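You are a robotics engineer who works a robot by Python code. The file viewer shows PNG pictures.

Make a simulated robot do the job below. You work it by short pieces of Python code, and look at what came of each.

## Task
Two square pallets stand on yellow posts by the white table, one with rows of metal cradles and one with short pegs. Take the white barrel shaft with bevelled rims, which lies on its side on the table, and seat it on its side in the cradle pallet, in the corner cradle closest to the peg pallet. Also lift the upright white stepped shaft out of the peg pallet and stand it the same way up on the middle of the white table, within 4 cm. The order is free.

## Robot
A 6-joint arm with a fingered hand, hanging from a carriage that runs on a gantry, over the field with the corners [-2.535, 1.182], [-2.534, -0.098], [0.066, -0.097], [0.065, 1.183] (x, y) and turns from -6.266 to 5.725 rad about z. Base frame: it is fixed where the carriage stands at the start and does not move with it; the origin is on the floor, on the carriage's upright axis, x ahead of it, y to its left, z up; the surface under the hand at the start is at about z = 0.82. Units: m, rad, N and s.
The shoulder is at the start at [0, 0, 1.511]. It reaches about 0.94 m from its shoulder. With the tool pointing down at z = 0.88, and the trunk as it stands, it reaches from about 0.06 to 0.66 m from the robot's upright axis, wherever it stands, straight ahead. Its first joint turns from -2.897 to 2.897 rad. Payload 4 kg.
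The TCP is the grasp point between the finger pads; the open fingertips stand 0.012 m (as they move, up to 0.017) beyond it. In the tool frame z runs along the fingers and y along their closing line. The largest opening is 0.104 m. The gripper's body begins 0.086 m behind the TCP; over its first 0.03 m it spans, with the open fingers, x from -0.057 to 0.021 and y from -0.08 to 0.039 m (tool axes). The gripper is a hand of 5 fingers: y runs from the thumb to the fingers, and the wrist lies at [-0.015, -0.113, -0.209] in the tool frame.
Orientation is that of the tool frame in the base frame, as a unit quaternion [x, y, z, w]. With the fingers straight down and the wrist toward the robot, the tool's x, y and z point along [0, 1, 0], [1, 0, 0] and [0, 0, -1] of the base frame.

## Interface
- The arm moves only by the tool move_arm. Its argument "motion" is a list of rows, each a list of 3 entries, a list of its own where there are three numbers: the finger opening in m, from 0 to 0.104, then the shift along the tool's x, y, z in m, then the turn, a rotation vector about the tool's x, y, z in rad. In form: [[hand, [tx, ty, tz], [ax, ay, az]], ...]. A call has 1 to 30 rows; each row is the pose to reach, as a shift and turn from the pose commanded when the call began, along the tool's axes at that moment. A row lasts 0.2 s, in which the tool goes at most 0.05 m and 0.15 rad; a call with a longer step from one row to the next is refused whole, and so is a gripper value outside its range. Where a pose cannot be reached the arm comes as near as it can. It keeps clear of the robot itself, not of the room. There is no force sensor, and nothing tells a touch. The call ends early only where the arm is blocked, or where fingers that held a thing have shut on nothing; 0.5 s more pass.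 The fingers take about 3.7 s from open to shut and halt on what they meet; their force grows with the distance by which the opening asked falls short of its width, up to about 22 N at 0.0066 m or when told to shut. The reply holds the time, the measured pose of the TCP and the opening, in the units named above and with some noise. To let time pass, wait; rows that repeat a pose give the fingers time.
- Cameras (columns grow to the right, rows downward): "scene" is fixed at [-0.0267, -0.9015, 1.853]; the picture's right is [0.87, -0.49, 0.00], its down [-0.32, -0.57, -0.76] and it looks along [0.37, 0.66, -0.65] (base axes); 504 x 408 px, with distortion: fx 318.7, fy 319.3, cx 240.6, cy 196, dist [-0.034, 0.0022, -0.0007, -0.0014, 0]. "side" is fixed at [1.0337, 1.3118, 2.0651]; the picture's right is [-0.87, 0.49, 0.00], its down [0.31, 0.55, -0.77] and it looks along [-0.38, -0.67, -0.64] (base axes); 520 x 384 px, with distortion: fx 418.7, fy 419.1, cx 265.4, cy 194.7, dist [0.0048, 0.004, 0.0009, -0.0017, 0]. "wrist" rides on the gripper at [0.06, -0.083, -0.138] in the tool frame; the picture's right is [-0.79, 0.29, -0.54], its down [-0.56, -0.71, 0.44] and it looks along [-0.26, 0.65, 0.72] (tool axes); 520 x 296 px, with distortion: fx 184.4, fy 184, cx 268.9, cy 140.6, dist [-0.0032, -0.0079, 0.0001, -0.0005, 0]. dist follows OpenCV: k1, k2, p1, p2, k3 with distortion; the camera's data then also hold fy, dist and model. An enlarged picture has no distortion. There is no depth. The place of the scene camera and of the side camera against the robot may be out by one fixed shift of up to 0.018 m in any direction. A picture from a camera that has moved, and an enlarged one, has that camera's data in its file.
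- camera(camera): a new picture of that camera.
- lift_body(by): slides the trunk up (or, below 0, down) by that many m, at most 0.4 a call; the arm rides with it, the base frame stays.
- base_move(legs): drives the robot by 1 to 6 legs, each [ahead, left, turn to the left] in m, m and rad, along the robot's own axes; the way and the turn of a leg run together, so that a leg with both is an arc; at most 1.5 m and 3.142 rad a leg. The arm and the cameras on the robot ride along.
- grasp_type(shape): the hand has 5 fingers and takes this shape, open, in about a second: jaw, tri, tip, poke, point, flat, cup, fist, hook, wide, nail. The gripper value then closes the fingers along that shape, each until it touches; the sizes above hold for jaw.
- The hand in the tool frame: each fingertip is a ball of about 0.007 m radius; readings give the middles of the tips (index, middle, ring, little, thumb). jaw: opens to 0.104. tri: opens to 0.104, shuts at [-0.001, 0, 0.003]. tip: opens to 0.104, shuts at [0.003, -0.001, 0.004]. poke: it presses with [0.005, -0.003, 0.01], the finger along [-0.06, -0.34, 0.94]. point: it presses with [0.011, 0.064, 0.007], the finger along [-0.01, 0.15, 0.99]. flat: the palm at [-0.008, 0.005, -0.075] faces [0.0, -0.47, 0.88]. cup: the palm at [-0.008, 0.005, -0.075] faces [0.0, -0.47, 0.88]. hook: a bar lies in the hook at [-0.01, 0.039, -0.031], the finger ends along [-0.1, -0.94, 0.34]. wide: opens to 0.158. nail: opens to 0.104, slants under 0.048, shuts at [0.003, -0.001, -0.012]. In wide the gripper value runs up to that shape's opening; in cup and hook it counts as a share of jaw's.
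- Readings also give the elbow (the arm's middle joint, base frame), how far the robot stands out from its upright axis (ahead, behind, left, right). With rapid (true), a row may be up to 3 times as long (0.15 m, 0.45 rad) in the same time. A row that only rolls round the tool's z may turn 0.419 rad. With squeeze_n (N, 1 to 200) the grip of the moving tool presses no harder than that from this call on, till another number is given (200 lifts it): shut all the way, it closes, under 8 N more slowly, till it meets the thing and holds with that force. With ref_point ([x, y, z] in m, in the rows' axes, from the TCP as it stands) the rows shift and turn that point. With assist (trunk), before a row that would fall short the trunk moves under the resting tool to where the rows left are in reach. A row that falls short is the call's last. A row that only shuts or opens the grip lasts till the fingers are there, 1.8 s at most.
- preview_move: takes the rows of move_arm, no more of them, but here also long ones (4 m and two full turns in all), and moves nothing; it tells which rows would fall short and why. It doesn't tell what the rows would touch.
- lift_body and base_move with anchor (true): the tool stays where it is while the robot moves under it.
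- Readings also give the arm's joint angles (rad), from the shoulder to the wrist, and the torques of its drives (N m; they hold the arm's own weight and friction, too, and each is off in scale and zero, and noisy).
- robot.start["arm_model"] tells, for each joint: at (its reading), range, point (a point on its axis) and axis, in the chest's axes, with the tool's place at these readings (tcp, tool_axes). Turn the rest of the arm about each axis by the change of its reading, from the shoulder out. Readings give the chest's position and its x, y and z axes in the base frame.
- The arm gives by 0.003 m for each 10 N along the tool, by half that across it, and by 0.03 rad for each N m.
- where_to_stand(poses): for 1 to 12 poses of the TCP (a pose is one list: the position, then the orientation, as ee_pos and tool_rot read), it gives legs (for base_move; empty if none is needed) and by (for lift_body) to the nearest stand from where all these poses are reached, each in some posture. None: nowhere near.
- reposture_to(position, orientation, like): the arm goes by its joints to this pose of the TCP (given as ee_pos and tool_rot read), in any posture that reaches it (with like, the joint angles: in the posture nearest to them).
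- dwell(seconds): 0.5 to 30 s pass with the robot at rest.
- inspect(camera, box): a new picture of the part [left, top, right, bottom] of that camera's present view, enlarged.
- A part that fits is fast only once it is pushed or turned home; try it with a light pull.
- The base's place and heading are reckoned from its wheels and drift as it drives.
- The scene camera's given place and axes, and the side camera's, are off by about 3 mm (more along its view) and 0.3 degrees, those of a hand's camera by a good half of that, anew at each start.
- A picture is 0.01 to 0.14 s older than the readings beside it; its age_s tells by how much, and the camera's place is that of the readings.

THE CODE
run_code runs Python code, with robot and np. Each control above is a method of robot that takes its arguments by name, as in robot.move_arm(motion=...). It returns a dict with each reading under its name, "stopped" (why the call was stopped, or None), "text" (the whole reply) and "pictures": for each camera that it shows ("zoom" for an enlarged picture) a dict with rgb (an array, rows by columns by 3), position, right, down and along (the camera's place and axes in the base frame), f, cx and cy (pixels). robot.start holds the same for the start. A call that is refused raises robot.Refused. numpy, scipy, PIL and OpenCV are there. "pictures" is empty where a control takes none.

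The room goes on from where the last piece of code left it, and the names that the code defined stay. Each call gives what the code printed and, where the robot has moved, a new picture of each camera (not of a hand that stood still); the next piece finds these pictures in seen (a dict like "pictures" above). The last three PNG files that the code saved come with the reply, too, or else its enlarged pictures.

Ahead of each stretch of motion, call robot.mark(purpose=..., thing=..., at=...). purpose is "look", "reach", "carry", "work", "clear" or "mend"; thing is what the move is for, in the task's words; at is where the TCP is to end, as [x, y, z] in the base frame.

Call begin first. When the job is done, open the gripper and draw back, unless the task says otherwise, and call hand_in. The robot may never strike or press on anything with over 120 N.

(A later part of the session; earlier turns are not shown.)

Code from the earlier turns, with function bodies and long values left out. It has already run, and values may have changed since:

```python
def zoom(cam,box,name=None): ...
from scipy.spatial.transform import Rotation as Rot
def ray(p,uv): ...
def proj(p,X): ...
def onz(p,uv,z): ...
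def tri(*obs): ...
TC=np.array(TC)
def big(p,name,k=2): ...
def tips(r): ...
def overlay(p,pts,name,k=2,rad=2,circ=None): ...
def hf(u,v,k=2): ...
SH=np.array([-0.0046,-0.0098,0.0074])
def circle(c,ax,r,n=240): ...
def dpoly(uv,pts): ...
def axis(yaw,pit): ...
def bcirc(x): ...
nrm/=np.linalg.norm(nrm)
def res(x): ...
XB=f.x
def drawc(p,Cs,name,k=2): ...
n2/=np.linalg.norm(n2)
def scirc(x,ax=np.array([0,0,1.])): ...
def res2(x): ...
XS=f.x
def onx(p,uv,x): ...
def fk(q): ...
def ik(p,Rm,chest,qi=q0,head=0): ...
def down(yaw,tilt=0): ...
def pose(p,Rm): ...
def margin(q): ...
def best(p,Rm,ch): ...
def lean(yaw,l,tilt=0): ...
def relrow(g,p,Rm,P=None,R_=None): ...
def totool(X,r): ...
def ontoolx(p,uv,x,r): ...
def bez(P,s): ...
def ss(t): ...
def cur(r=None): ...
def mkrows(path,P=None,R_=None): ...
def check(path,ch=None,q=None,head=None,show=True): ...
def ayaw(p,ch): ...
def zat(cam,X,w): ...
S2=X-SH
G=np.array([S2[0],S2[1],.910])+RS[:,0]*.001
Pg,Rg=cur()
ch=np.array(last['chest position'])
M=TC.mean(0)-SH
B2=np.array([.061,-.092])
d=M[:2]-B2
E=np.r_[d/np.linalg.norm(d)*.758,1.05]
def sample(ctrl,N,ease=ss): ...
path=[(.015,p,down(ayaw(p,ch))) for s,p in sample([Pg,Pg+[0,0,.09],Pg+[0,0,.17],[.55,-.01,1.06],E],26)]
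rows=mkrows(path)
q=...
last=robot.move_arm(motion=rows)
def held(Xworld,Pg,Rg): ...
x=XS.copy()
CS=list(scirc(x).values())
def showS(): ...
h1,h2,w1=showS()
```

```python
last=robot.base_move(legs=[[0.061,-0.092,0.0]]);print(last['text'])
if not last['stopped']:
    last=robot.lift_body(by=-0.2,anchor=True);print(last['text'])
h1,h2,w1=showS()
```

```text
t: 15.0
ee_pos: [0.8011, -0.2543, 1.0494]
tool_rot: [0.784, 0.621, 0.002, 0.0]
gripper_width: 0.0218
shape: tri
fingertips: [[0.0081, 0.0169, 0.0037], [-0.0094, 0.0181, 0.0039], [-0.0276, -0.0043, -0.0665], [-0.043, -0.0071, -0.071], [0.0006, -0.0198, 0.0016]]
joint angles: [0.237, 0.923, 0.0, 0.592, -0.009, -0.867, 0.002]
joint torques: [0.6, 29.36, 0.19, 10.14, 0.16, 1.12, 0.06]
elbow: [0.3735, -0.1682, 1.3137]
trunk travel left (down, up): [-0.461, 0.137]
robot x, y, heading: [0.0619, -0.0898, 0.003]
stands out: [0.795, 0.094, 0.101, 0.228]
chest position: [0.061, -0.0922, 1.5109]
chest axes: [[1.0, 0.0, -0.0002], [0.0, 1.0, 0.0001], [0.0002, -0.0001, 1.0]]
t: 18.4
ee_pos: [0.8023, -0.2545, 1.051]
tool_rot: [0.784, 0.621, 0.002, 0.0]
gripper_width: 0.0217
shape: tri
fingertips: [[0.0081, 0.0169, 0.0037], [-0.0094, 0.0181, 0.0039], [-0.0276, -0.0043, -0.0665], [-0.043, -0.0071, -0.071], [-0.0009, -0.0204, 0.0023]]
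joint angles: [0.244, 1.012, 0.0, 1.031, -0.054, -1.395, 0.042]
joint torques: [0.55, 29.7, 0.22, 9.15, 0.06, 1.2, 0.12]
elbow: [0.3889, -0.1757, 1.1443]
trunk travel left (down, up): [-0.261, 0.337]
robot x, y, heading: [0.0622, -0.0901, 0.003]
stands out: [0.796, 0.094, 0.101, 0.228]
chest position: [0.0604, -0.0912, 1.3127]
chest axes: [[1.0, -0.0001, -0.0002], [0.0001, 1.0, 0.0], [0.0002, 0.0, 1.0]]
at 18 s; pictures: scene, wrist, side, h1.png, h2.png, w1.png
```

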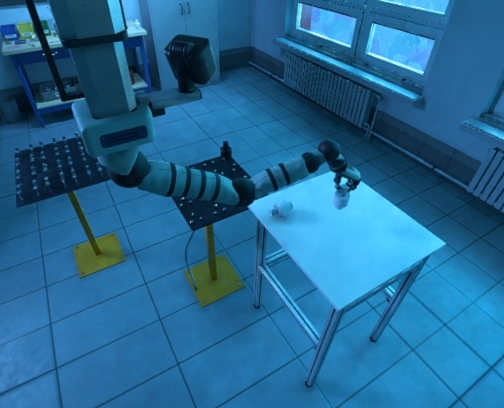

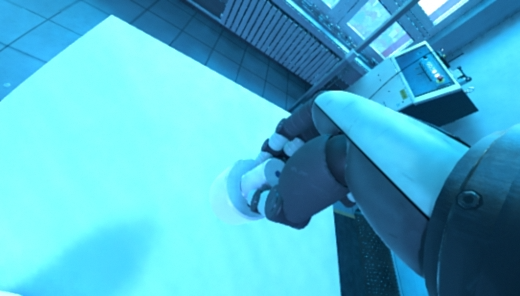

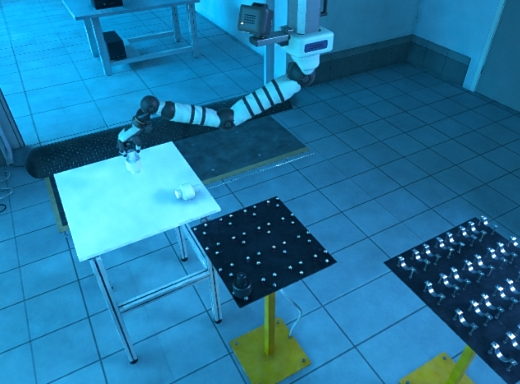

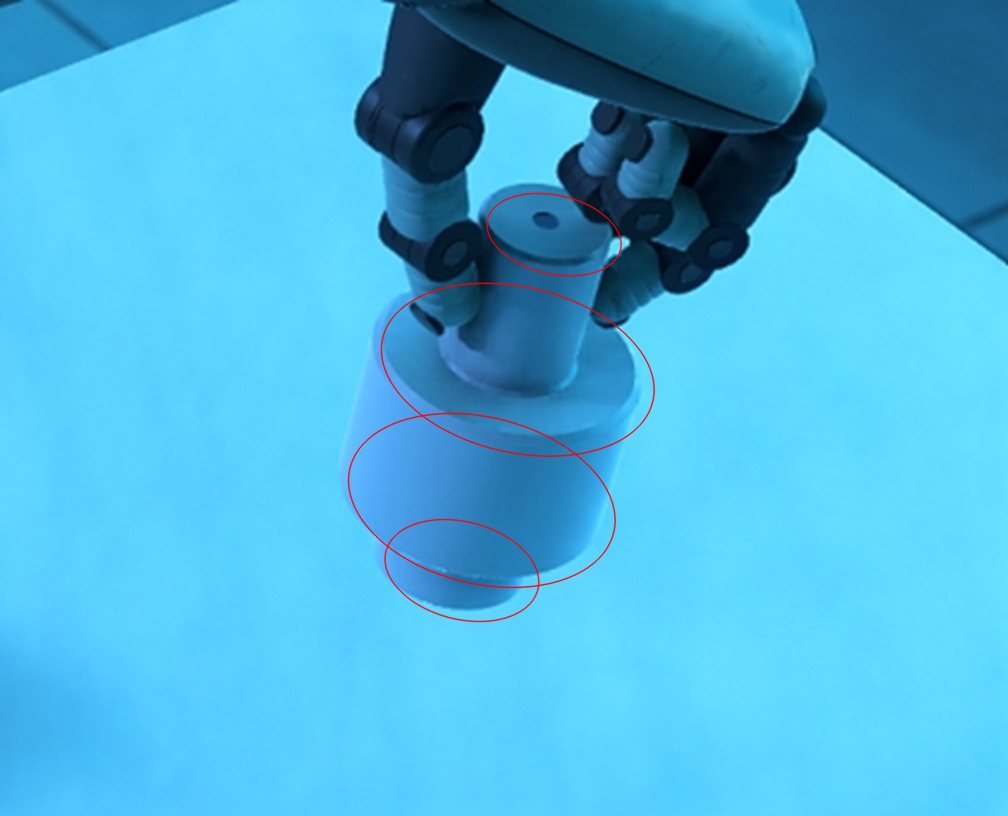

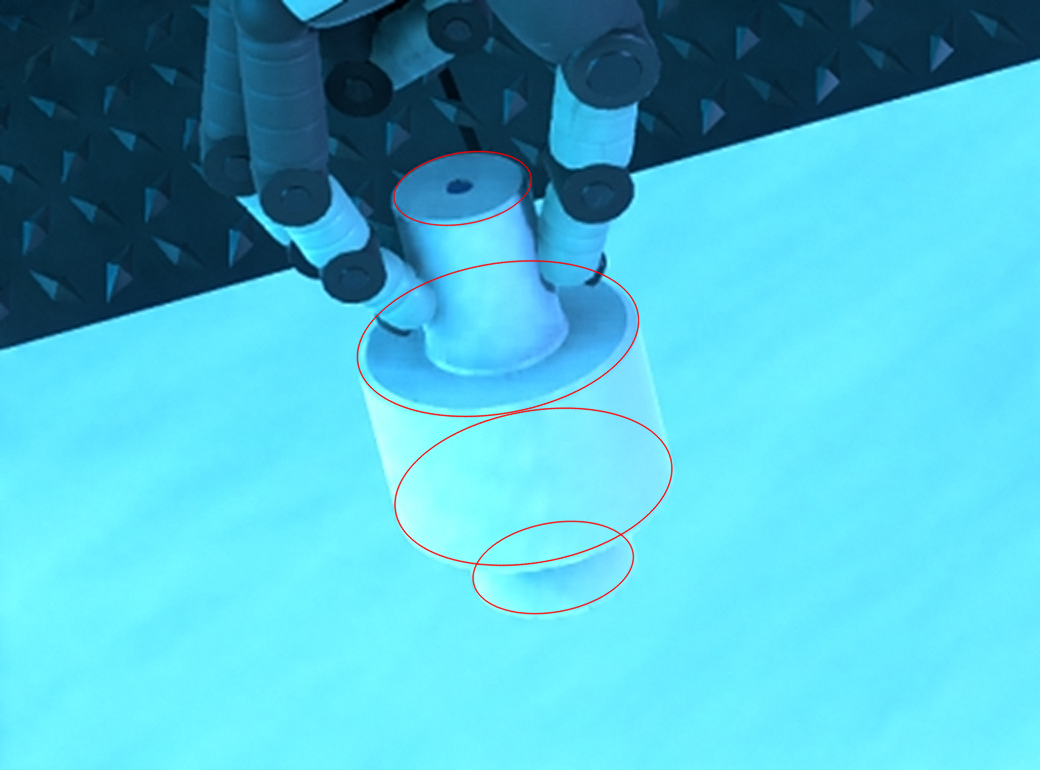

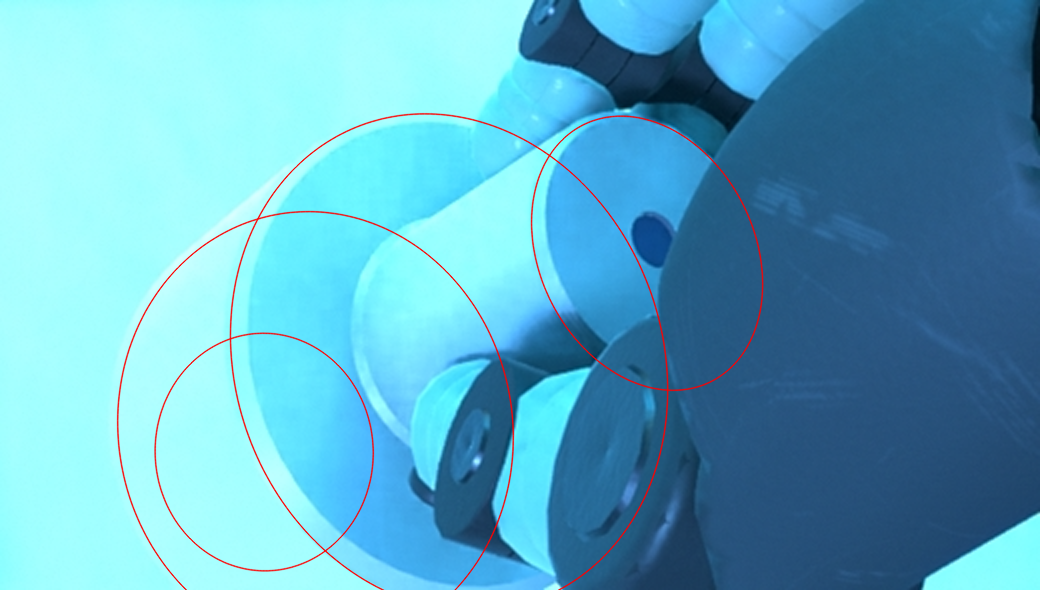

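```python
X,e=tri((h1,hf(544.5,220)),(h2,hf(459,186)));P,R_=cur();print(X,e,X-SH-P)
tgt=TC.mean(0)+[0,0,.109]
Gd=P+(tgt-X)+[0,0,-.0008];print(Gd)
path=[(.015,p,R_) for s,p in sample([P,[Gd[0],Gd[1],P[2]-.025],[Gd[0],Gd[1],Gd[2]+.05],Gd],12,lambda t:1-(1-ss(t))**1.4)]
check(path);rows=mkrows(path);print(robot.preview_move(motion=rows)['text'])
```

```text
[ 0.7975 -0.2623  1.076 ] [0.0017192556731726234, 0.001719255673172754] [-0.0002  0.002   0.0176]
[ 0.8328 -0.2627  0.9506]
0.015 [ 0.805 -0.255  1.049] step 0.0 0.0 [ 0.25  1.02  1.   -0.06 -1.38  0.05] 0.0 elb [ 0.39 -0.17  1.15]
0.015 [ 0.81  -0.257  1.044] step 0.008 0.0 [ 0.25  1.04  0.95 -0.05 -1.34  0.04] 0.0 elb [ 0.39 -0.17  1.15]
0.015 [ 0.818 -0.259  1.035] step 0.012 0.0 [ 0.25  1.06  0.88 -0.04 -1.29  0.03] 0.0 elb [ 0.4  -0.17  1.16]
0.015 [ 0.825 -0.261  1.022] step 0.014 0.0 [ 0.25  1.08  0.8  -0.03 -1.23  0.02] 0.0 elb [ 0.4  -0.18  1.17]
0.015 [ 0.83  -0.262  1.007] step 0.015 0.0 [ 0.25  1.09  0.73 -0.02 -1.17  0.01] 0.0 elb [ 0.4  -0.18  1.17]
0.015 [ 0.832 -0.262  0.992] step 0.015 0.0 [ 0.24  1.09  0.68 -0.02 -1.12  0.01] 0.0 elb [ 0.4  -0.18  1.17]
0.015 [ 0.833 -0.263  0.979] step 0.014 0.0 [ 0.24  1.09  0.64 -0.02 -1.08  0.01] 0.0 elb [ 0.4  -0.18  1.17]
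0.015 [ 0.833 -0.263  0.967] step 0.011 0.0 [ 0.24  1.09  0.6  -0.02 -1.05  0.01] 0.0 elb [ 0.4  -0.18  1.17]
0.015 [ 0.833 -0.263  0.959] step 0.008 0.0 [ 0.24  1.09  0.58 -0.02 -1.02  0.01] 0.0 elb [ 0.4  -0.18  1.17]
0.015 [ 0.833 -0.263  0.954] step 0.005 0.0 [ 0.24  1.09  0.56 -0.02 -1.    0.01] 0.0 elb [ 0.4  -0.18  1.17]
0.015 [ 0.833 -0.263  0.951] step 0.002 0.0 [ 0.24  1.09  0.55 -0.02 -1.    0.01] 0.0 elb [ 0.4  -0.18  1.17]
0.015 [ 0.833 -0.263  0.951] step 0.0 0.0 [ 0.24  1.09  0.55 -0.02 -0.99  0.01] 0.0 elb [ 0.4  -0.18  1.17]
every row is in reach
fingertips at the last pose, as now bent (base frame): [[0.85, -0.259, 0.946], [0.847, -0.276, 0.946], [0.821, -0.288, 1.016], [0.815, -0.302, 1.021], [0.812, -0.259, 0.948]]
at 18 s; pictures: scene, wrist, side
```

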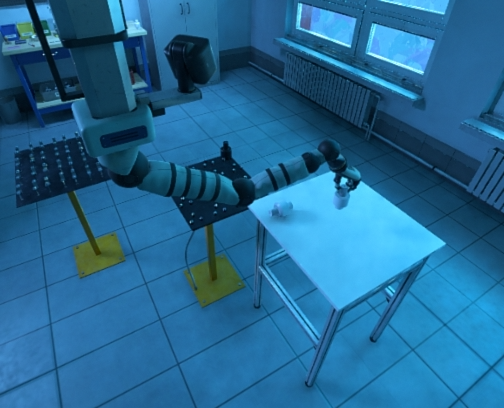

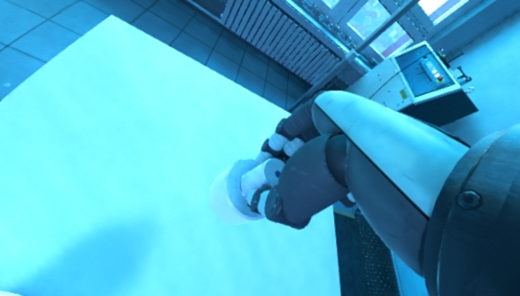

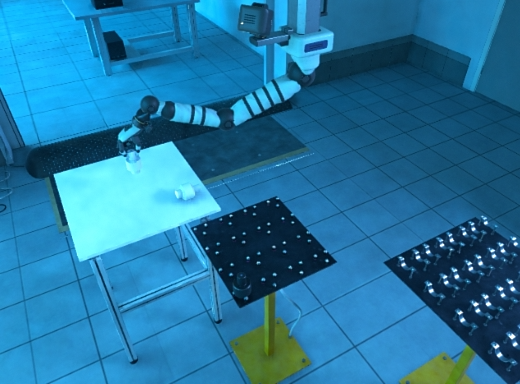

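```python
robot.mark(purpose='carry',thing='upright white stepped shaft',at=list(map(float,Gd)))
last=robot.move_arm(motion=rows);print(last['text'])
h1,h2,w1=showS();big(h1,'h1.png');big(h2,'h2.png')
```

```text
t: 20.9
ee_pos: [0.8314, -0.2634, 0.9514]
tool_rot: [0.784, 0.621, 0.002, 0.0]
gripper_width: 0.0217
shape: tri
fingertips: [[0.0081, 0.0169, 0.0037], [-0.0094, 0.0181, 0.0039], [-0.0276, -0.0043, -0.0665], [-0.043, -0.0071, -0.071], [0.0, -0.0206, 0.0017]]
joint angles: [0.239, 1.08, 0.0, 0.578, -0.012, -1.009, 0.003]
joint torques: [0.45, 28.99, 0.3, 8.78, 0.33, 0.86, -0.02]
elbow: [0.4007, -0.1755, 1.1686]
joints allow a turn about the tool's z of: [0.349, -0.175]
trunk travel left (down, up): [-0.261, 0.337]
robot x, y, heading: [0.0622, -0.0901, 0.003]
stands out: [0.826, 0.094, 0.101, 0.236]
chest position: [0.0604, -0.0911, 1.3128]
chest axes: [[1.0, 0.0, -0.0001], [0.0, 1.0, 0.0001], [0.0001, -0.0001, 1.0]]
at 21 s; pictures: scene, wrist, side, w1.png, h1.png, h2.png
```

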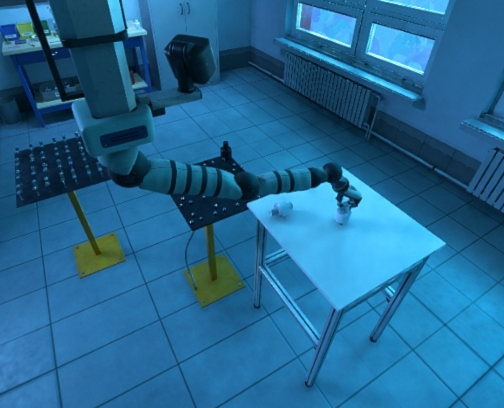

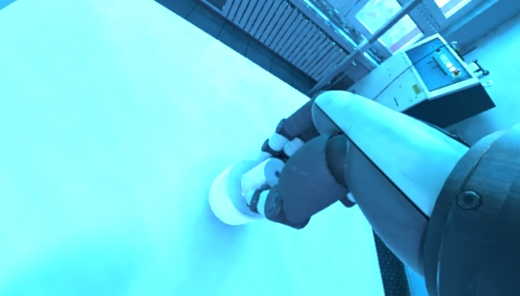

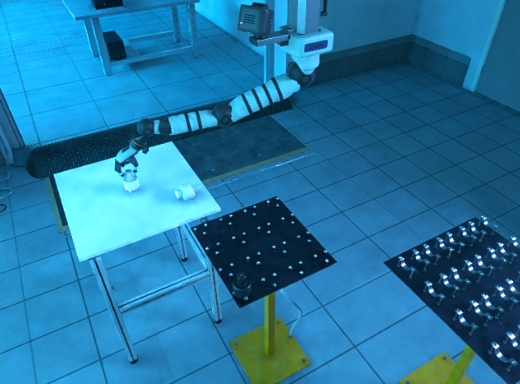

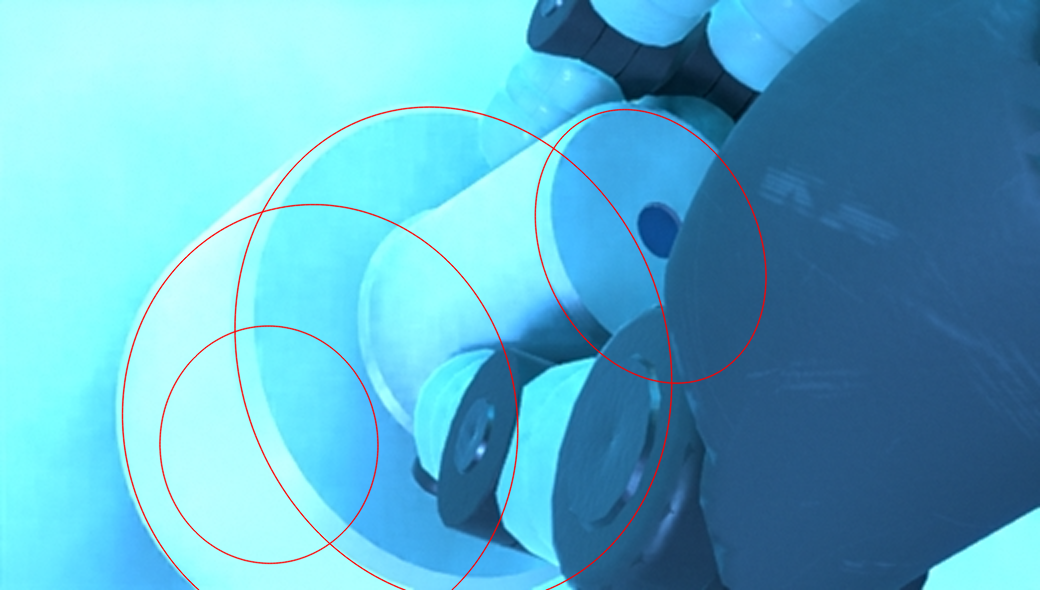

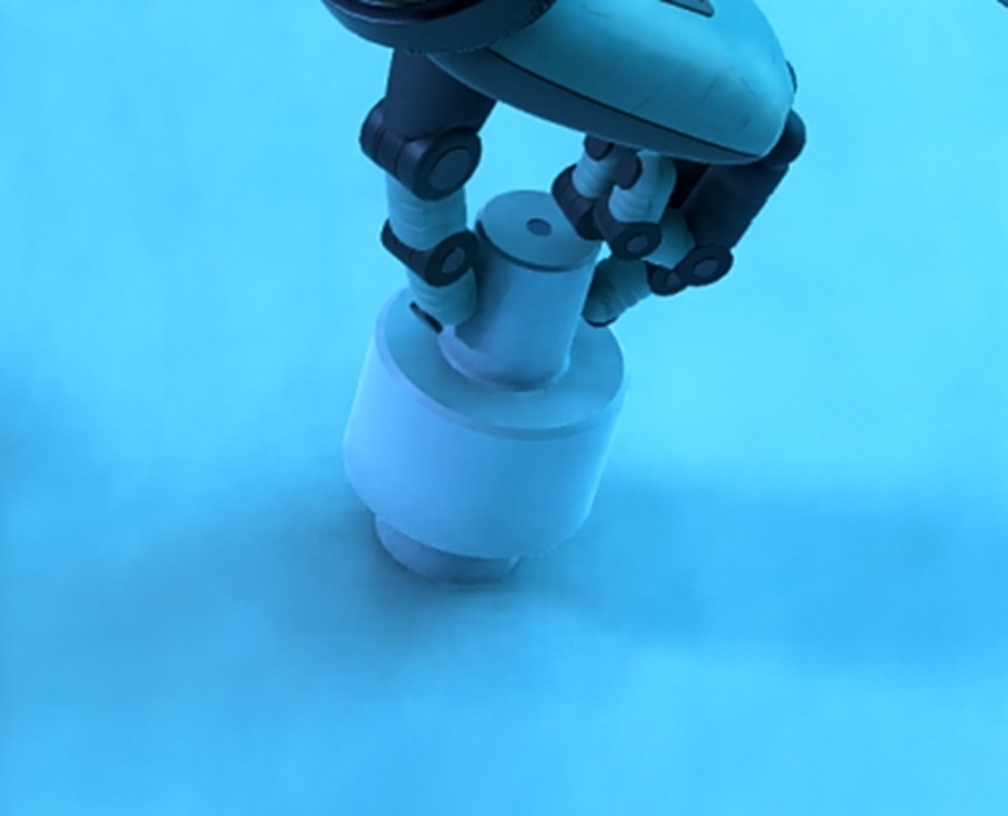

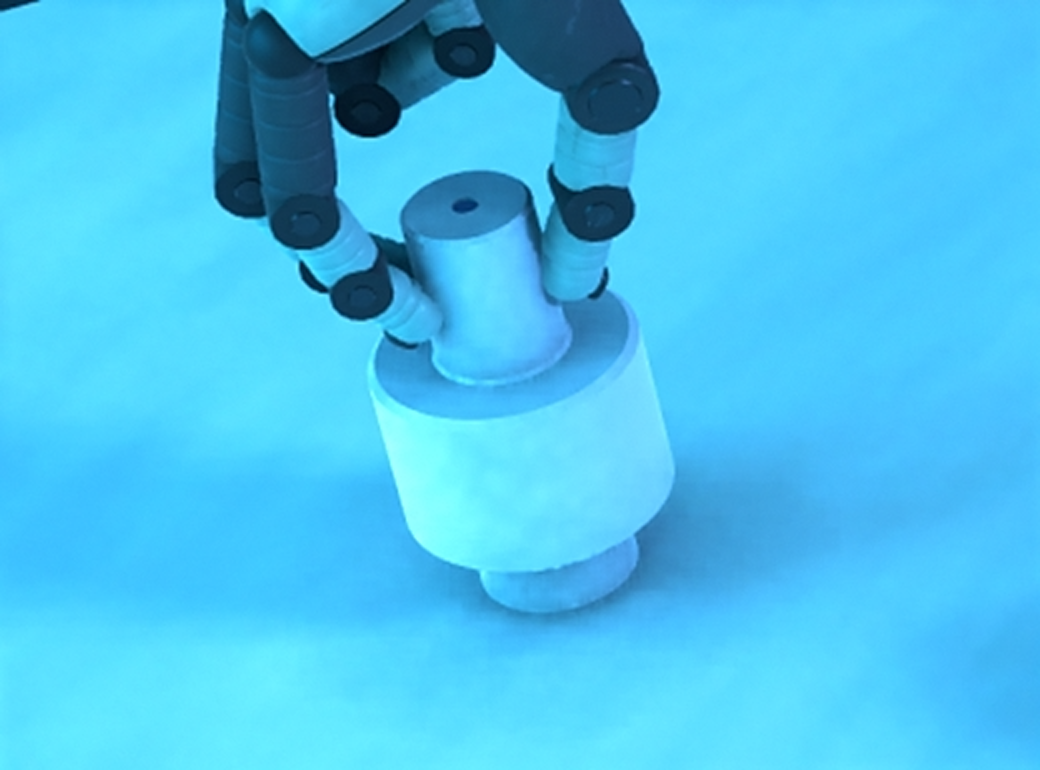

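```python
X,e=tri((h1,hf(539,226.5)),(h2,hf(464.5,205.5)));P,R_=cur();print(X,e,'height over table',X[2]-TC[:,2].mean(),X-SH-P)
Bc=XB[:3]-SH;ch=np.array(last['chest position'])
for by in (.32,.35,.38):
  for l in (.2,.27):
    q=np.array([.45,.9,0,.7,1,-.95,.2]);s=''
    for dz in (-.027,.004,.065,.115):
        q,e,pts=ik(Bc+[0,0,dz],lean(-np.pi/2,l),np.array([.058,by,1.3128]),q);s+=f' | q4 {q[3]:.2f} q5 {q[4]:.2f} e{e:.3f} elz {pts[3][2]:.2f}'
    print(by,l,s)
```

```text
[ 0.8279 -0.2698  0.9773] [0.0014547041239755538, 0.0014547041239755549] height over table 0.10977868555831594 [0.0011 0.0034 0.0185]
0.32 0.2  | q4 0.80 q5 0.97 e0.000 elz 1.09 | q4 0.85 q5 1.08 e0.000 elz 1.10 | q4 0.91 q5 1.29 e0.000 elz 1.12 | q4 0.91 q5 1.44 e0.000 elz 1.15
0.32 0.27  | q4 0.92 q5 0.92 e0.000 elz 1.07 | q4 0.97 q5 1.03 e0.000 elz 1.08 | q4 1.02 q5 1.25 e0.000 elz 1.10 | q4 1.02 q5 1.43 e0.000 elz 1.13
0.35 0.2  | q4 0.70 q5 0.86 e0.000 elz 1.10 | q4 0.77 q5 0.96 e0.000 elz 1.11 | q4 0.83 q5 1.16 e0.000 elz 1.13 | q4 0.84 q5 1.31 e0.000 elz 1.16
0.35 0.27  | q4 0.83 q5 0.81 e0.000 elz 1.08 | q4 0.89 q5 0.91 e0.000 elz 1.09 | q4 0.95 q5 1.12 e0.000 elz 1.11 | q4 0.96 q5 1.29 e0.000 elz 1.14
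0.38 0.2  | q4 0.55 q5 0.74 e0.000 elz 1.13 | q4 0.65 q5 0.84 e0.000 elz 1.13 | q4 0.74 q5 1.02 e0.000 elz 1.15 | q4 0.75 q5 1.17 e0.000 elz 1.17
0.38 0.27  | q4 0.71 q5 0.71 e0.000 elz 1.10 | q4 0.79 q5 0.80 e0.000 elz 1.10 | q4 0.87 q5 0.99 e0.000 elz 1.12 | q4 0.88 q5 1.15 e0.000 elz 1.15
at 21 s; pictures: none, as the robot has not moved
```

```python
Xtop=X.copy()
LEAN=.22;RB=lean(-np.pi/2,LEAN);TH=-.476
B3=np.array([.058,.35,0]);W=np.array([.637,-.097,1.01])
Hi=Rot.from_euler('z',-TH).as_matrix()
E=Hi@(W-B3)+np.r_[ch[:2],0];RE=Hi@RB;print(E)
y0=np.arctan2(R_[1,1],R_[0,1]);y1=-np.pi/2-TH
path=[(.055,P,R_)]
N=11
for i,(s,p) in enumerate(sample([P,P+[0,0,.045],P+[0,0,.062],E],N)):
    t=(i+1)/N
    Rm=down(y0+(y1-y0)*ss(t))@Rot.from_rotvec(Rot.from_matrix(down(y1).T@RE).as_rotvec()*ss((t-.3)/.7)).as_matrix()
    path.append((.055+(.1-.055)*t,p,Rm))
check(path,head=0);rows=mkrows(path);rows[0]=[.055,[0,0,0],[0,0,0]];print(robot.preview_move(motion=rows)['text'])
```

```text
[ 0.7799 -0.2231  1.01  ]
0.055 [ 0.831 -0.263  0.951] step 0.0 0.0 [ 0.24  1.09  0.57 -0.02 -1.01  0.01] 0.0 elb [ 0.4  -0.18  1.17]
0.059 [ 0.831 -0.263  0.954] step 0.003 0.021 [ 0.23  1.09  0.58  0.02 -1.02 -0.  ] 0.0 elb [ 0.4  -0.17  1.17]
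0.063 [ 0.831 -0.263  0.961] step 0.007 0.055 [ 0.21  1.08  0.6   0.11 -1.04 -0.02] 0.0 elb [ 0.4  -0.17  1.17]
0.067 [ 0.831 -0.263  0.971] step 0.01 0.082 [ 0.18  1.1   0.61  0.25 -1.06 -0.06] 0.0 elb [ 0.41 -0.16  1.17]
0.071 [ 0.83  -0.262  0.984] step 0.013 0.102 [ 0.15  1.12  0.6   0.42 -1.06 -0.09] 0.0 elb [ 0.41 -0.14  1.18]
0.075 [ 0.826 -0.259  0.997] step 0.014 0.116 [ 0.12  1.14  0.61  0.59 -1.08 -0.11] 0.0 elb [ 0.42 -0.13  1.19]
0.08 [ 0.817 -0.252  1.006] step 0.015 0.122 [ 0.08  1.13  0.66  0.77 -1.09 -0.15] 0.0 elb [ 0.42 -0.12  1.19]
0.084 [ 0.806 -0.243  1.009] step 0.014 0.121 [ 0.05  1.11  0.71  0.94 -1.1  -0.17] 0.0 elb [ 0.41 -0.11  1.18]
0.088 [ 0.796 -0.235  1.01 ] step 0.013 0.11 [ 0.02  1.09  0.76  1.08 -1.09 -0.17] 0.0 elb [ 0.41 -0.1   1.17]
0.092 [ 0.787 -0.229  1.01 ] step 0.01 0.09 [-0.01  1.07  0.8   1.18 -1.08 -0.17] 0.0 elb [ 0.41 -0.09  1.17]
0.096 [ 0.782 -0.225  1.01 ] step 0.007 0.061 [-0.02  1.06  0.83  1.25 -1.07 -0.16] 0.0 elb [ 0.41 -0.08  1.16]
0.1 [ 0.78  -0.223  1.01 ] step 0.003 0.023 [-0.03  1.05  0.85  1.27 -1.06 -0.16] 0.0 elb [ 0.41 -0.08  1.16]
every row is in reach
fingertips at the last pose, as now bent (base frame): [[0.795, -0.233, 1.006], [0.78, -0.242, 1.002], [0.742, -0.237, 1.067], [0.726, -0.242, 1.068], [0.771, -0.204, 1.006]]
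at 21 s; pictures: scene, wrist, side
```

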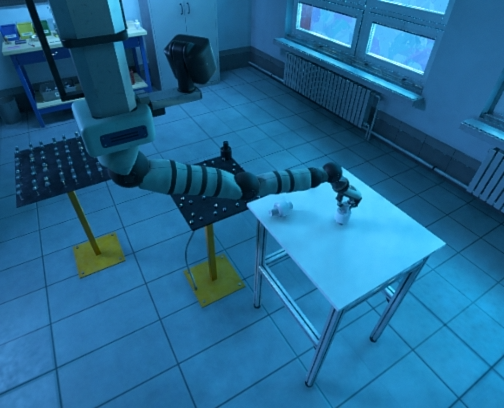

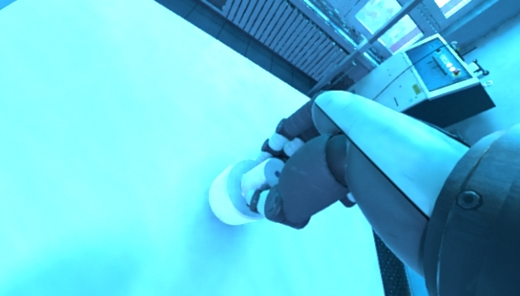

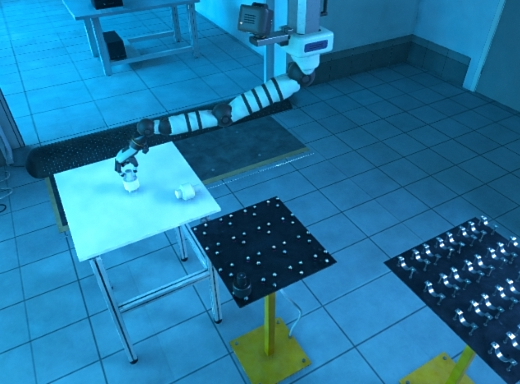

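```python
robot.mark(purpose='clear',thing='upright white stepped shaft',at=list(map(float,E)))
last=robot.move_arm(motion=rows);print(last['text'])
h1=zat('scene',Xtop-SH-[0,0,.04],60);h2=zat('side',Xtop-SH-[0,0,.04],56)
x=XS.copy();x[:3]=Xtop
drawc(h1,[c+n2*x[9] for c in scirc(x).values()],'h1.png');drawc(h2,[c-n2*x[9] for c in scirc(x).values()],'h2.png');
```

```text
t: 25.0
ee_pos: [0.7798, -0.2221, 1.0084]
tool_rot: [0.966, 0.235, 0.105, -0.025]
gripper_width: 0.096
shape: tri
fingertips: [[0.0113, 0.0569, 0.0027], [-0.0102, 0.0567, 0.0036], [-0.0259, -0.0072, -0.0558], [-0.0423, -0.0104, -0.0623], [-0.0002, -0.0581, 0.0024]]
joint angles: [-0.031, 1.052, 0.0, 0.841, 1.269, -1.054, -0.154]
joint torques: [0.52, 28.0, 0.35, 7.66, -0.39, 0.8, 0.06]
elbow: [0.4075, -0.0819, 1.1583]
joints allow a turn about the tool's z of: [0.349, -0.524]
trunk travel left (down, up): [-0.261, 0.337]
robot x, y, heading: [0.0622, -0.0901, 0.003]
stands out: [0.767, 0.094, 0.101, 0.209]
chest position: [0.0606, -0.0911, 1.3128]
chest axes: [[1.0, -0.0001, 0.0001], [0.0001, 1.0, 0.0001], [-0.0001, -0.0001, 1.0]]
at 25 s; pictures: scene, wrist, side, h1.png, h2.png
```

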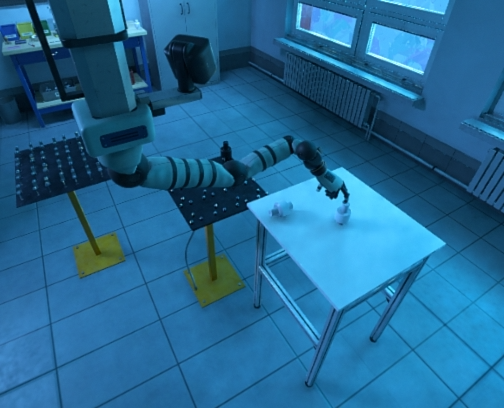

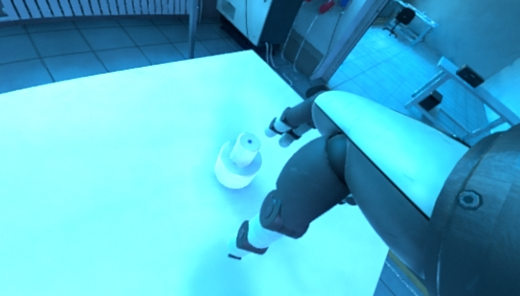

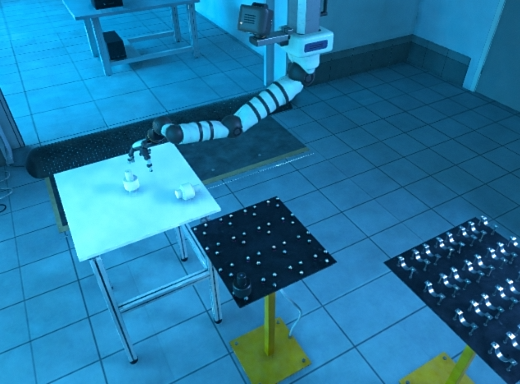

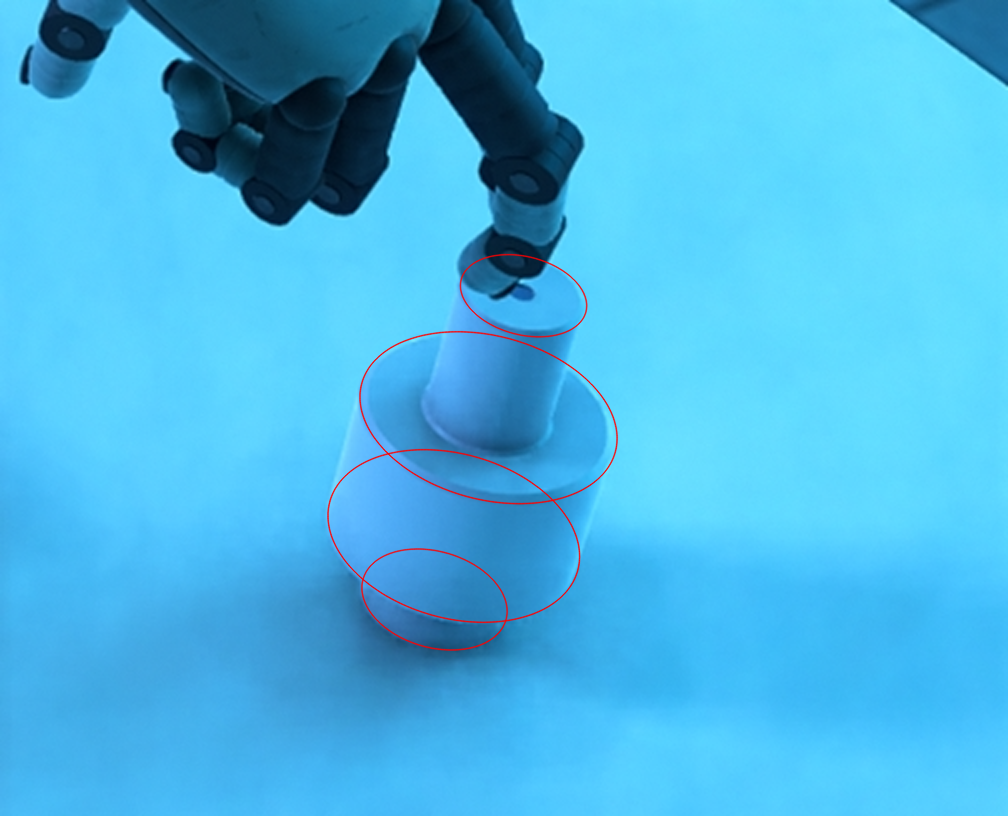

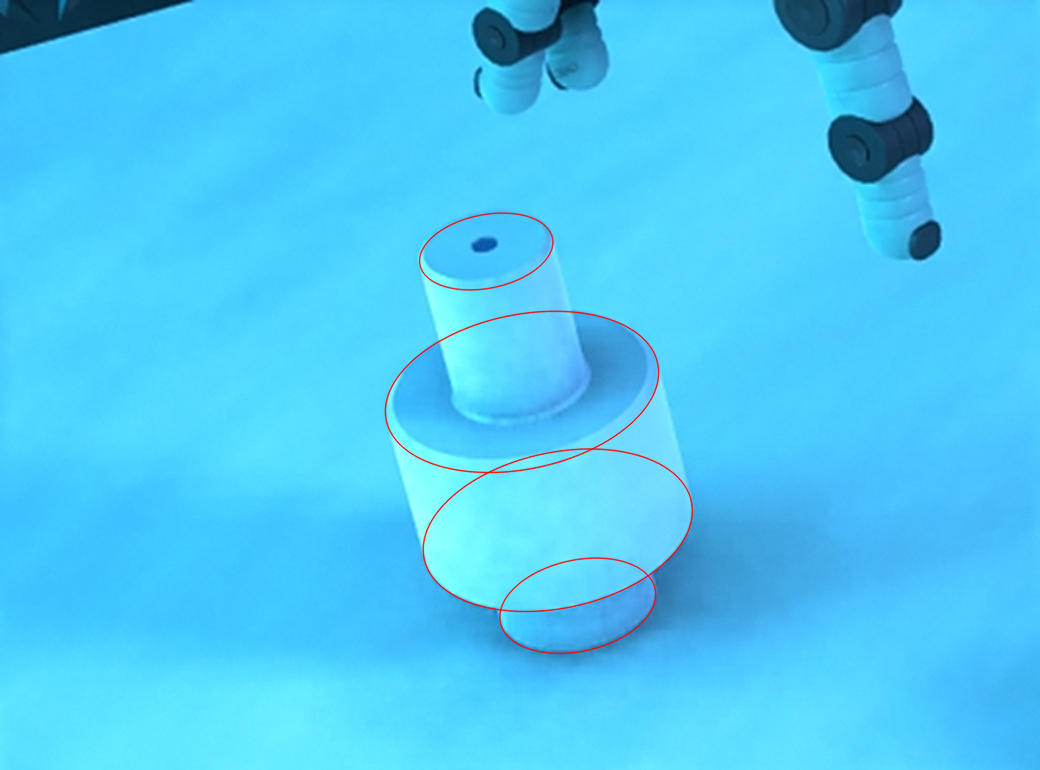

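```python
def leg(to,th):
    x,y,h=last['robot x, y, heading'];c=np.array(last['chest position']);A=np.array(last['chest axes']);h=np.arctan2(A[0,1],A[0,0])
    d=Rot.from_euler('z',-h-th/2).apply([to[0]-c[0],to[1]-c[1],0])/np.sinc(th/2/np.pi)
    return [float(d[0]),float(d[1]),float(th)]
L=leg(B3,TH);print(L)
robot.mark(purpose='reach',thing='white barrel shaft with bevelled rims',at=list(map(float,Bc+[0,0,.003])))
last=robot.base_move(legs=[L]);print(last['text'])
T=tips(last)
h1=zat('scene',Bc+[0,0,.05],70);h2=zat('side',Bc+[0,0,.05],72)
BC=list(bcirc(XB).values())
def tipc(p,T): return [circle(t,t-p['position'],.007) for t in T[[0,1,4]]]
drawc(h1,[c+nrm*XB[13] for c in BC+tipc(h1,T+SH)],'h1.png');drawc(h2,[c-nrm*XB[13] for c in BC+tipc(h2,T+SH)],'h2.png')
w1=zat('wrist',Bc,130);drawc(w1,[c-SH for c in BC],'w1.png');
```

```text
[-0.10757573370944984, 0.4321102669715553, -0.476]
t: 27.9
ee_pos: [0.6386, -0.0991, 1.0079]
tool_rot: [0.994, -0.002, 0.107, 0.001]
gripper_width: 0.096
shape: tri
fingertips: [[0.0108, 0.0565, 0.0044], [-0.0102, 0.0567, 0.0036], [-0.0259, -0.0072, -0.0558], [-0.0423, -0.0104, -0.0623], [-0.0002, -0.0581, 0.0024]]
joint angles: [-0.03, 1.052, 0.0, 0.84, 1.267, -1.054, -0.154]
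joint torques: [0.44, 28.11, 0.25, 7.86, -0.47, 0.71, 0.03]
elbow: [0.3691, 0.2005, 1.1591]
trunk travel left (down, up): [-0.264, 0.334]
robot x, y, heading: [0.0562, 0.3469, -0.481]
stands out: [0.767, 0.094, 0.101, 0.21]
chest position: [0.0604, 0.3481, 1.3139]
chest axes: [[0.8868, -0.4622, 0.0], [0.4622, 0.8868, 0.0], [0.0, 0.0, 1.0]]
at 28 s; pictures: scene, wrist, side, h1.png, h2.png, w1.png
```

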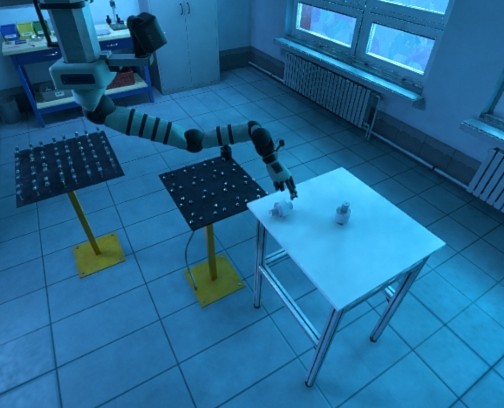

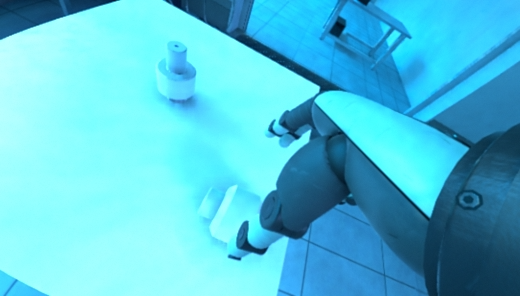

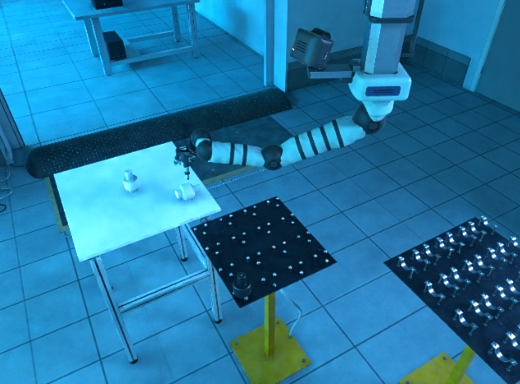

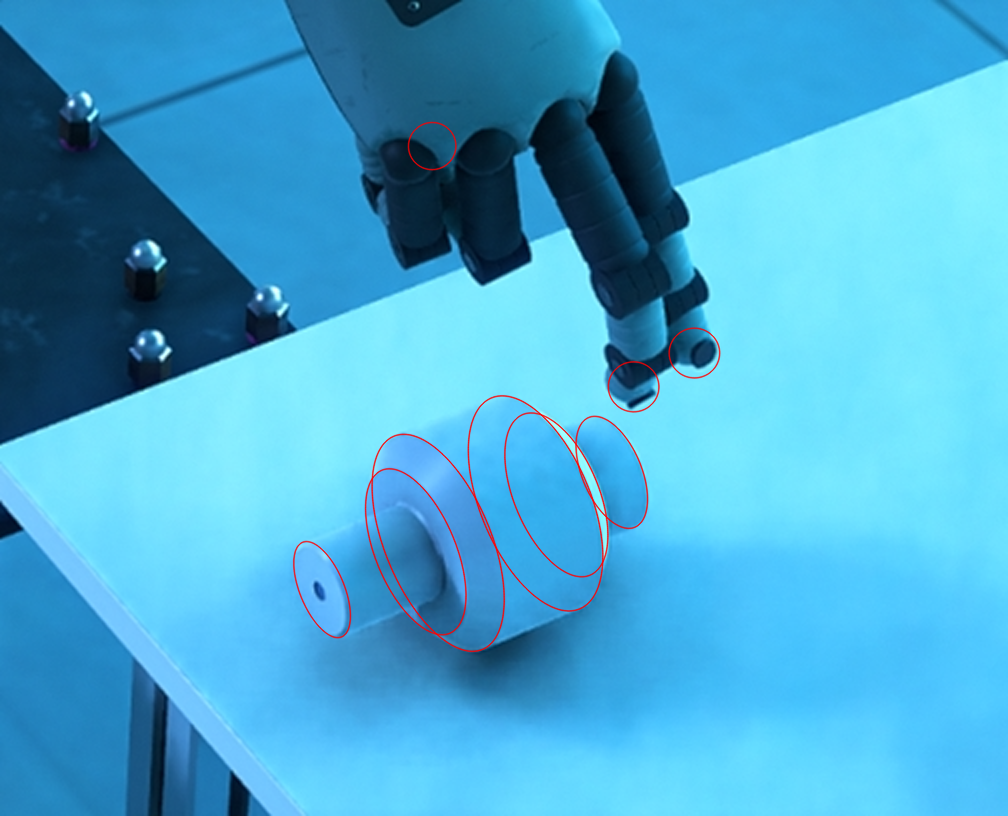

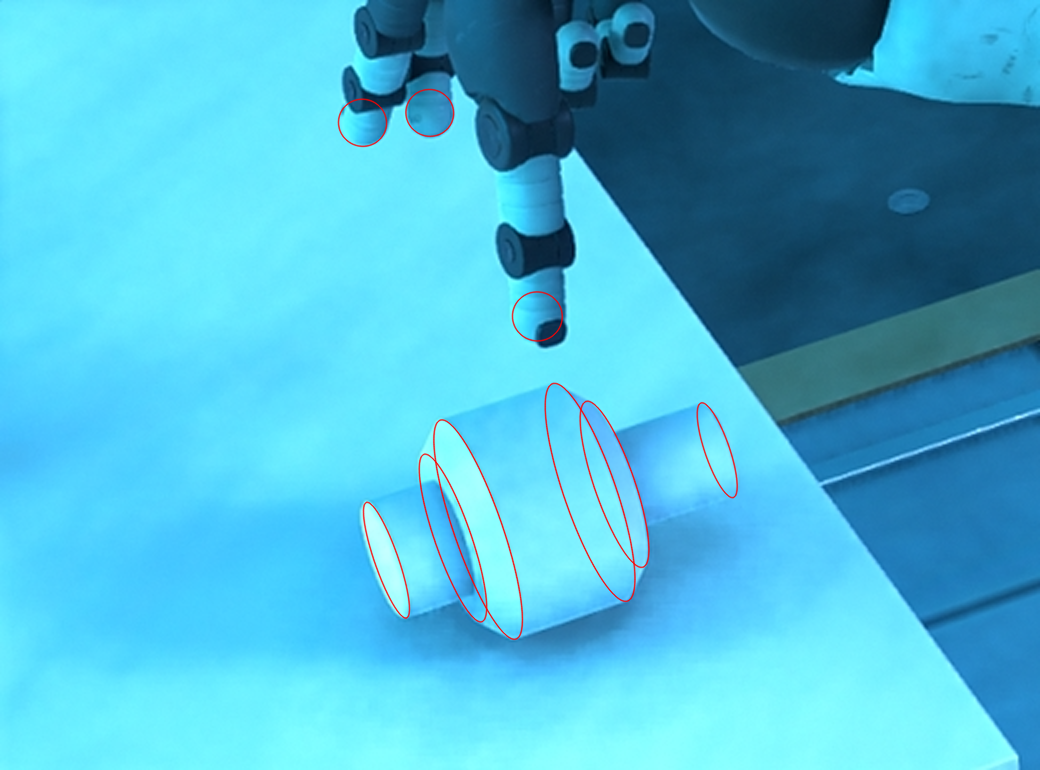

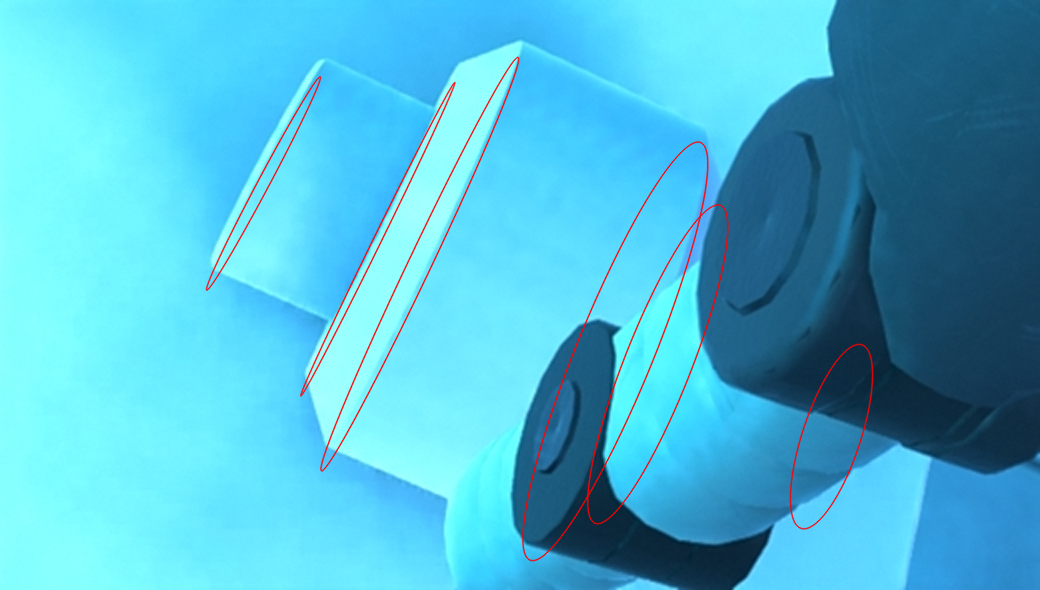

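```python
from scipy.spatial.transform import Slerp
def rint(Ra,Rb,t): return Ra@Rot.from_rotvec(Rot.from_matrix(Ra.T@Rb).as_rotvec()*t).as_matrix()
P,R_=cur();G=Bc+[-.003,-.0015,.002]
path=[(.096 if s<.8 else .09,p,rint(R_,RB,s)) for s,p in sample([P,[G[0],G[1],P[2]-.03],[G[0],G[1],G[2]+.06],G],10,lambda t:1-(1-ss(t))**1.3)]
check(path);rows=mkrows(path);pv=robot.preview_move(motion=rows)['text'];print(pv)
assert pv.startswith('every')
robot.mark(purpose='reach',thing='white barrel shaft with bevelled rims',at=list(map(float,G)))
last=robot.move_arm(motion=rows);print(last['text'])
def showB(C,X,w=50):
    T=tips(last)
    h1=zat('scene',X,w);h2=zat('side',X,w+2);w1=zat('wrist',X,170)
    drawc(h1,[c+SH+nrm*.0015 for c in C+tipc(h1,T)],'h1.png');drawc(h2,[c+SH-nrm*.0015 for c in C+tipc(h2,T)],'h2.png');drawc(w1,C+tipc(w1,T),'w1.png')
    return h1,h2,w1
h1,h2,w1=showB([c-SH for c in BC],Bc+[0,0,.01])
```

```text
0.096 [ 0.638 -0.098  1.004] step 0.0 0.0 [-0.03  1.04  0.85  1.26 -1.05 -0.15] 0.0 elb [0.37 0.2  1.16]
0.096 [ 0.636 -0.097  0.994] step 0.011 0.001 [-0.03  1.02  0.86  1.25 -1.05 -0.13] 0.0 elb [0.37 0.2  1.15]
0.096 [ 0.633 -0.095  0.979] step 0.015 0.001 [-0.03  0.98  0.88  1.22 -1.05 -0.1 ] 0.0 elb [0.36 0.2  1.14]
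0.096 [ 0.632 -0.094  0.961] step 0.018 0.001 [-0.03  0.95  0.89  1.17 -1.04 -0.04] 0.0 elb [0.36 0.21 1.13]
0.096 [ 0.632 -0.094  0.943] step 0.018 0.001 [-0.03  0.92  0.88  1.11 -1.02  0.02] 0.0 elb [0.35 0.21 1.12]
0.096 [ 0.631 -0.093  0.926] step 0.017 0.001 [-0.02  0.9   0.87  1.06 -1.01  0.08] 0.0 elb [0.34 0.21 1.11]
0.09 [ 0.631 -0.093  0.913] step 0.013 0.001 [-0.02  0.88  0.86  1.01 -0.99  0.13] 0.0 elb [0.34 0.21 1.1 ]
0.09 [ 0.631 -0.093  0.903] step 0.009 0.001 [-0.02  0.87  0.84  0.98 -0.98  0.16] 0.0 elb [0.34 0.21 1.1 ]
0.09 [ 0.631 -0.093  0.899] step 0.005 0.0 [-0.02  0.87  0.84  0.96 -0.98  0.18] 0.0 elb [0.34 0.21 1.1 ]
0.09 [ 0.631 -0.093  0.898] step 0.001 0.0 [-0.02  0.86  0.84  0.96 -0.97  0.19] 0.0 elb [0.34 0.21 1.1 ]
every row is in reach
fingertips at the last pose, as now bent (base frame): [[0.642, -0.15, 0.897], [0.622, -0.151, 0.892], [0.593, -0.087, 0.947], [0.576, -0.084, 0.949], [0.631, -0.036, 0.896]]
t: 30.3
ee_pos: [0.6303, -0.0939, 0.8973]
tool_rot: [0.994, -0.002, 0.107, 0.001]
gripper_width: 0.0901
shape: tri
fingertips: [[0.0113, 0.0546, 0.0024], [-0.01, 0.0512, 0.0042], [-0.0258, -0.0072, -0.0554], [-0.0423, -0.0104, -0.0623], [0.001, -0.0557, 0.003]]
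joint angles: [-0.017, 0.873, 0.0, 0.822, 0.967, -0.97, 0.183]
joint torques: [0.54, 26.04, 0.23, 8.56, -0.01, 0.79, -0.03]
elbow: [0.3421, 0.2088, 1.1021]
joints allow a turn about the tool's z of: [0.349, -1.571]
trunk travel left (down, up): [-0.264, 0.334]
robot x, y, heading: [0.0562, 0.3473, -0.481]
stands out: [0.756, 0.094, 0.101, 0.206]
chest position: [0.0606, 0.3485, 1.3138]
chest axes: [[0.8867, -0.4624, 0.0001], [0.4624, 0.8867, 0.0], [0.0, 0.0, 1.0]]
at 30 s; pictures: scene, wrist, side, h1.png, h2.png, w1.png
```

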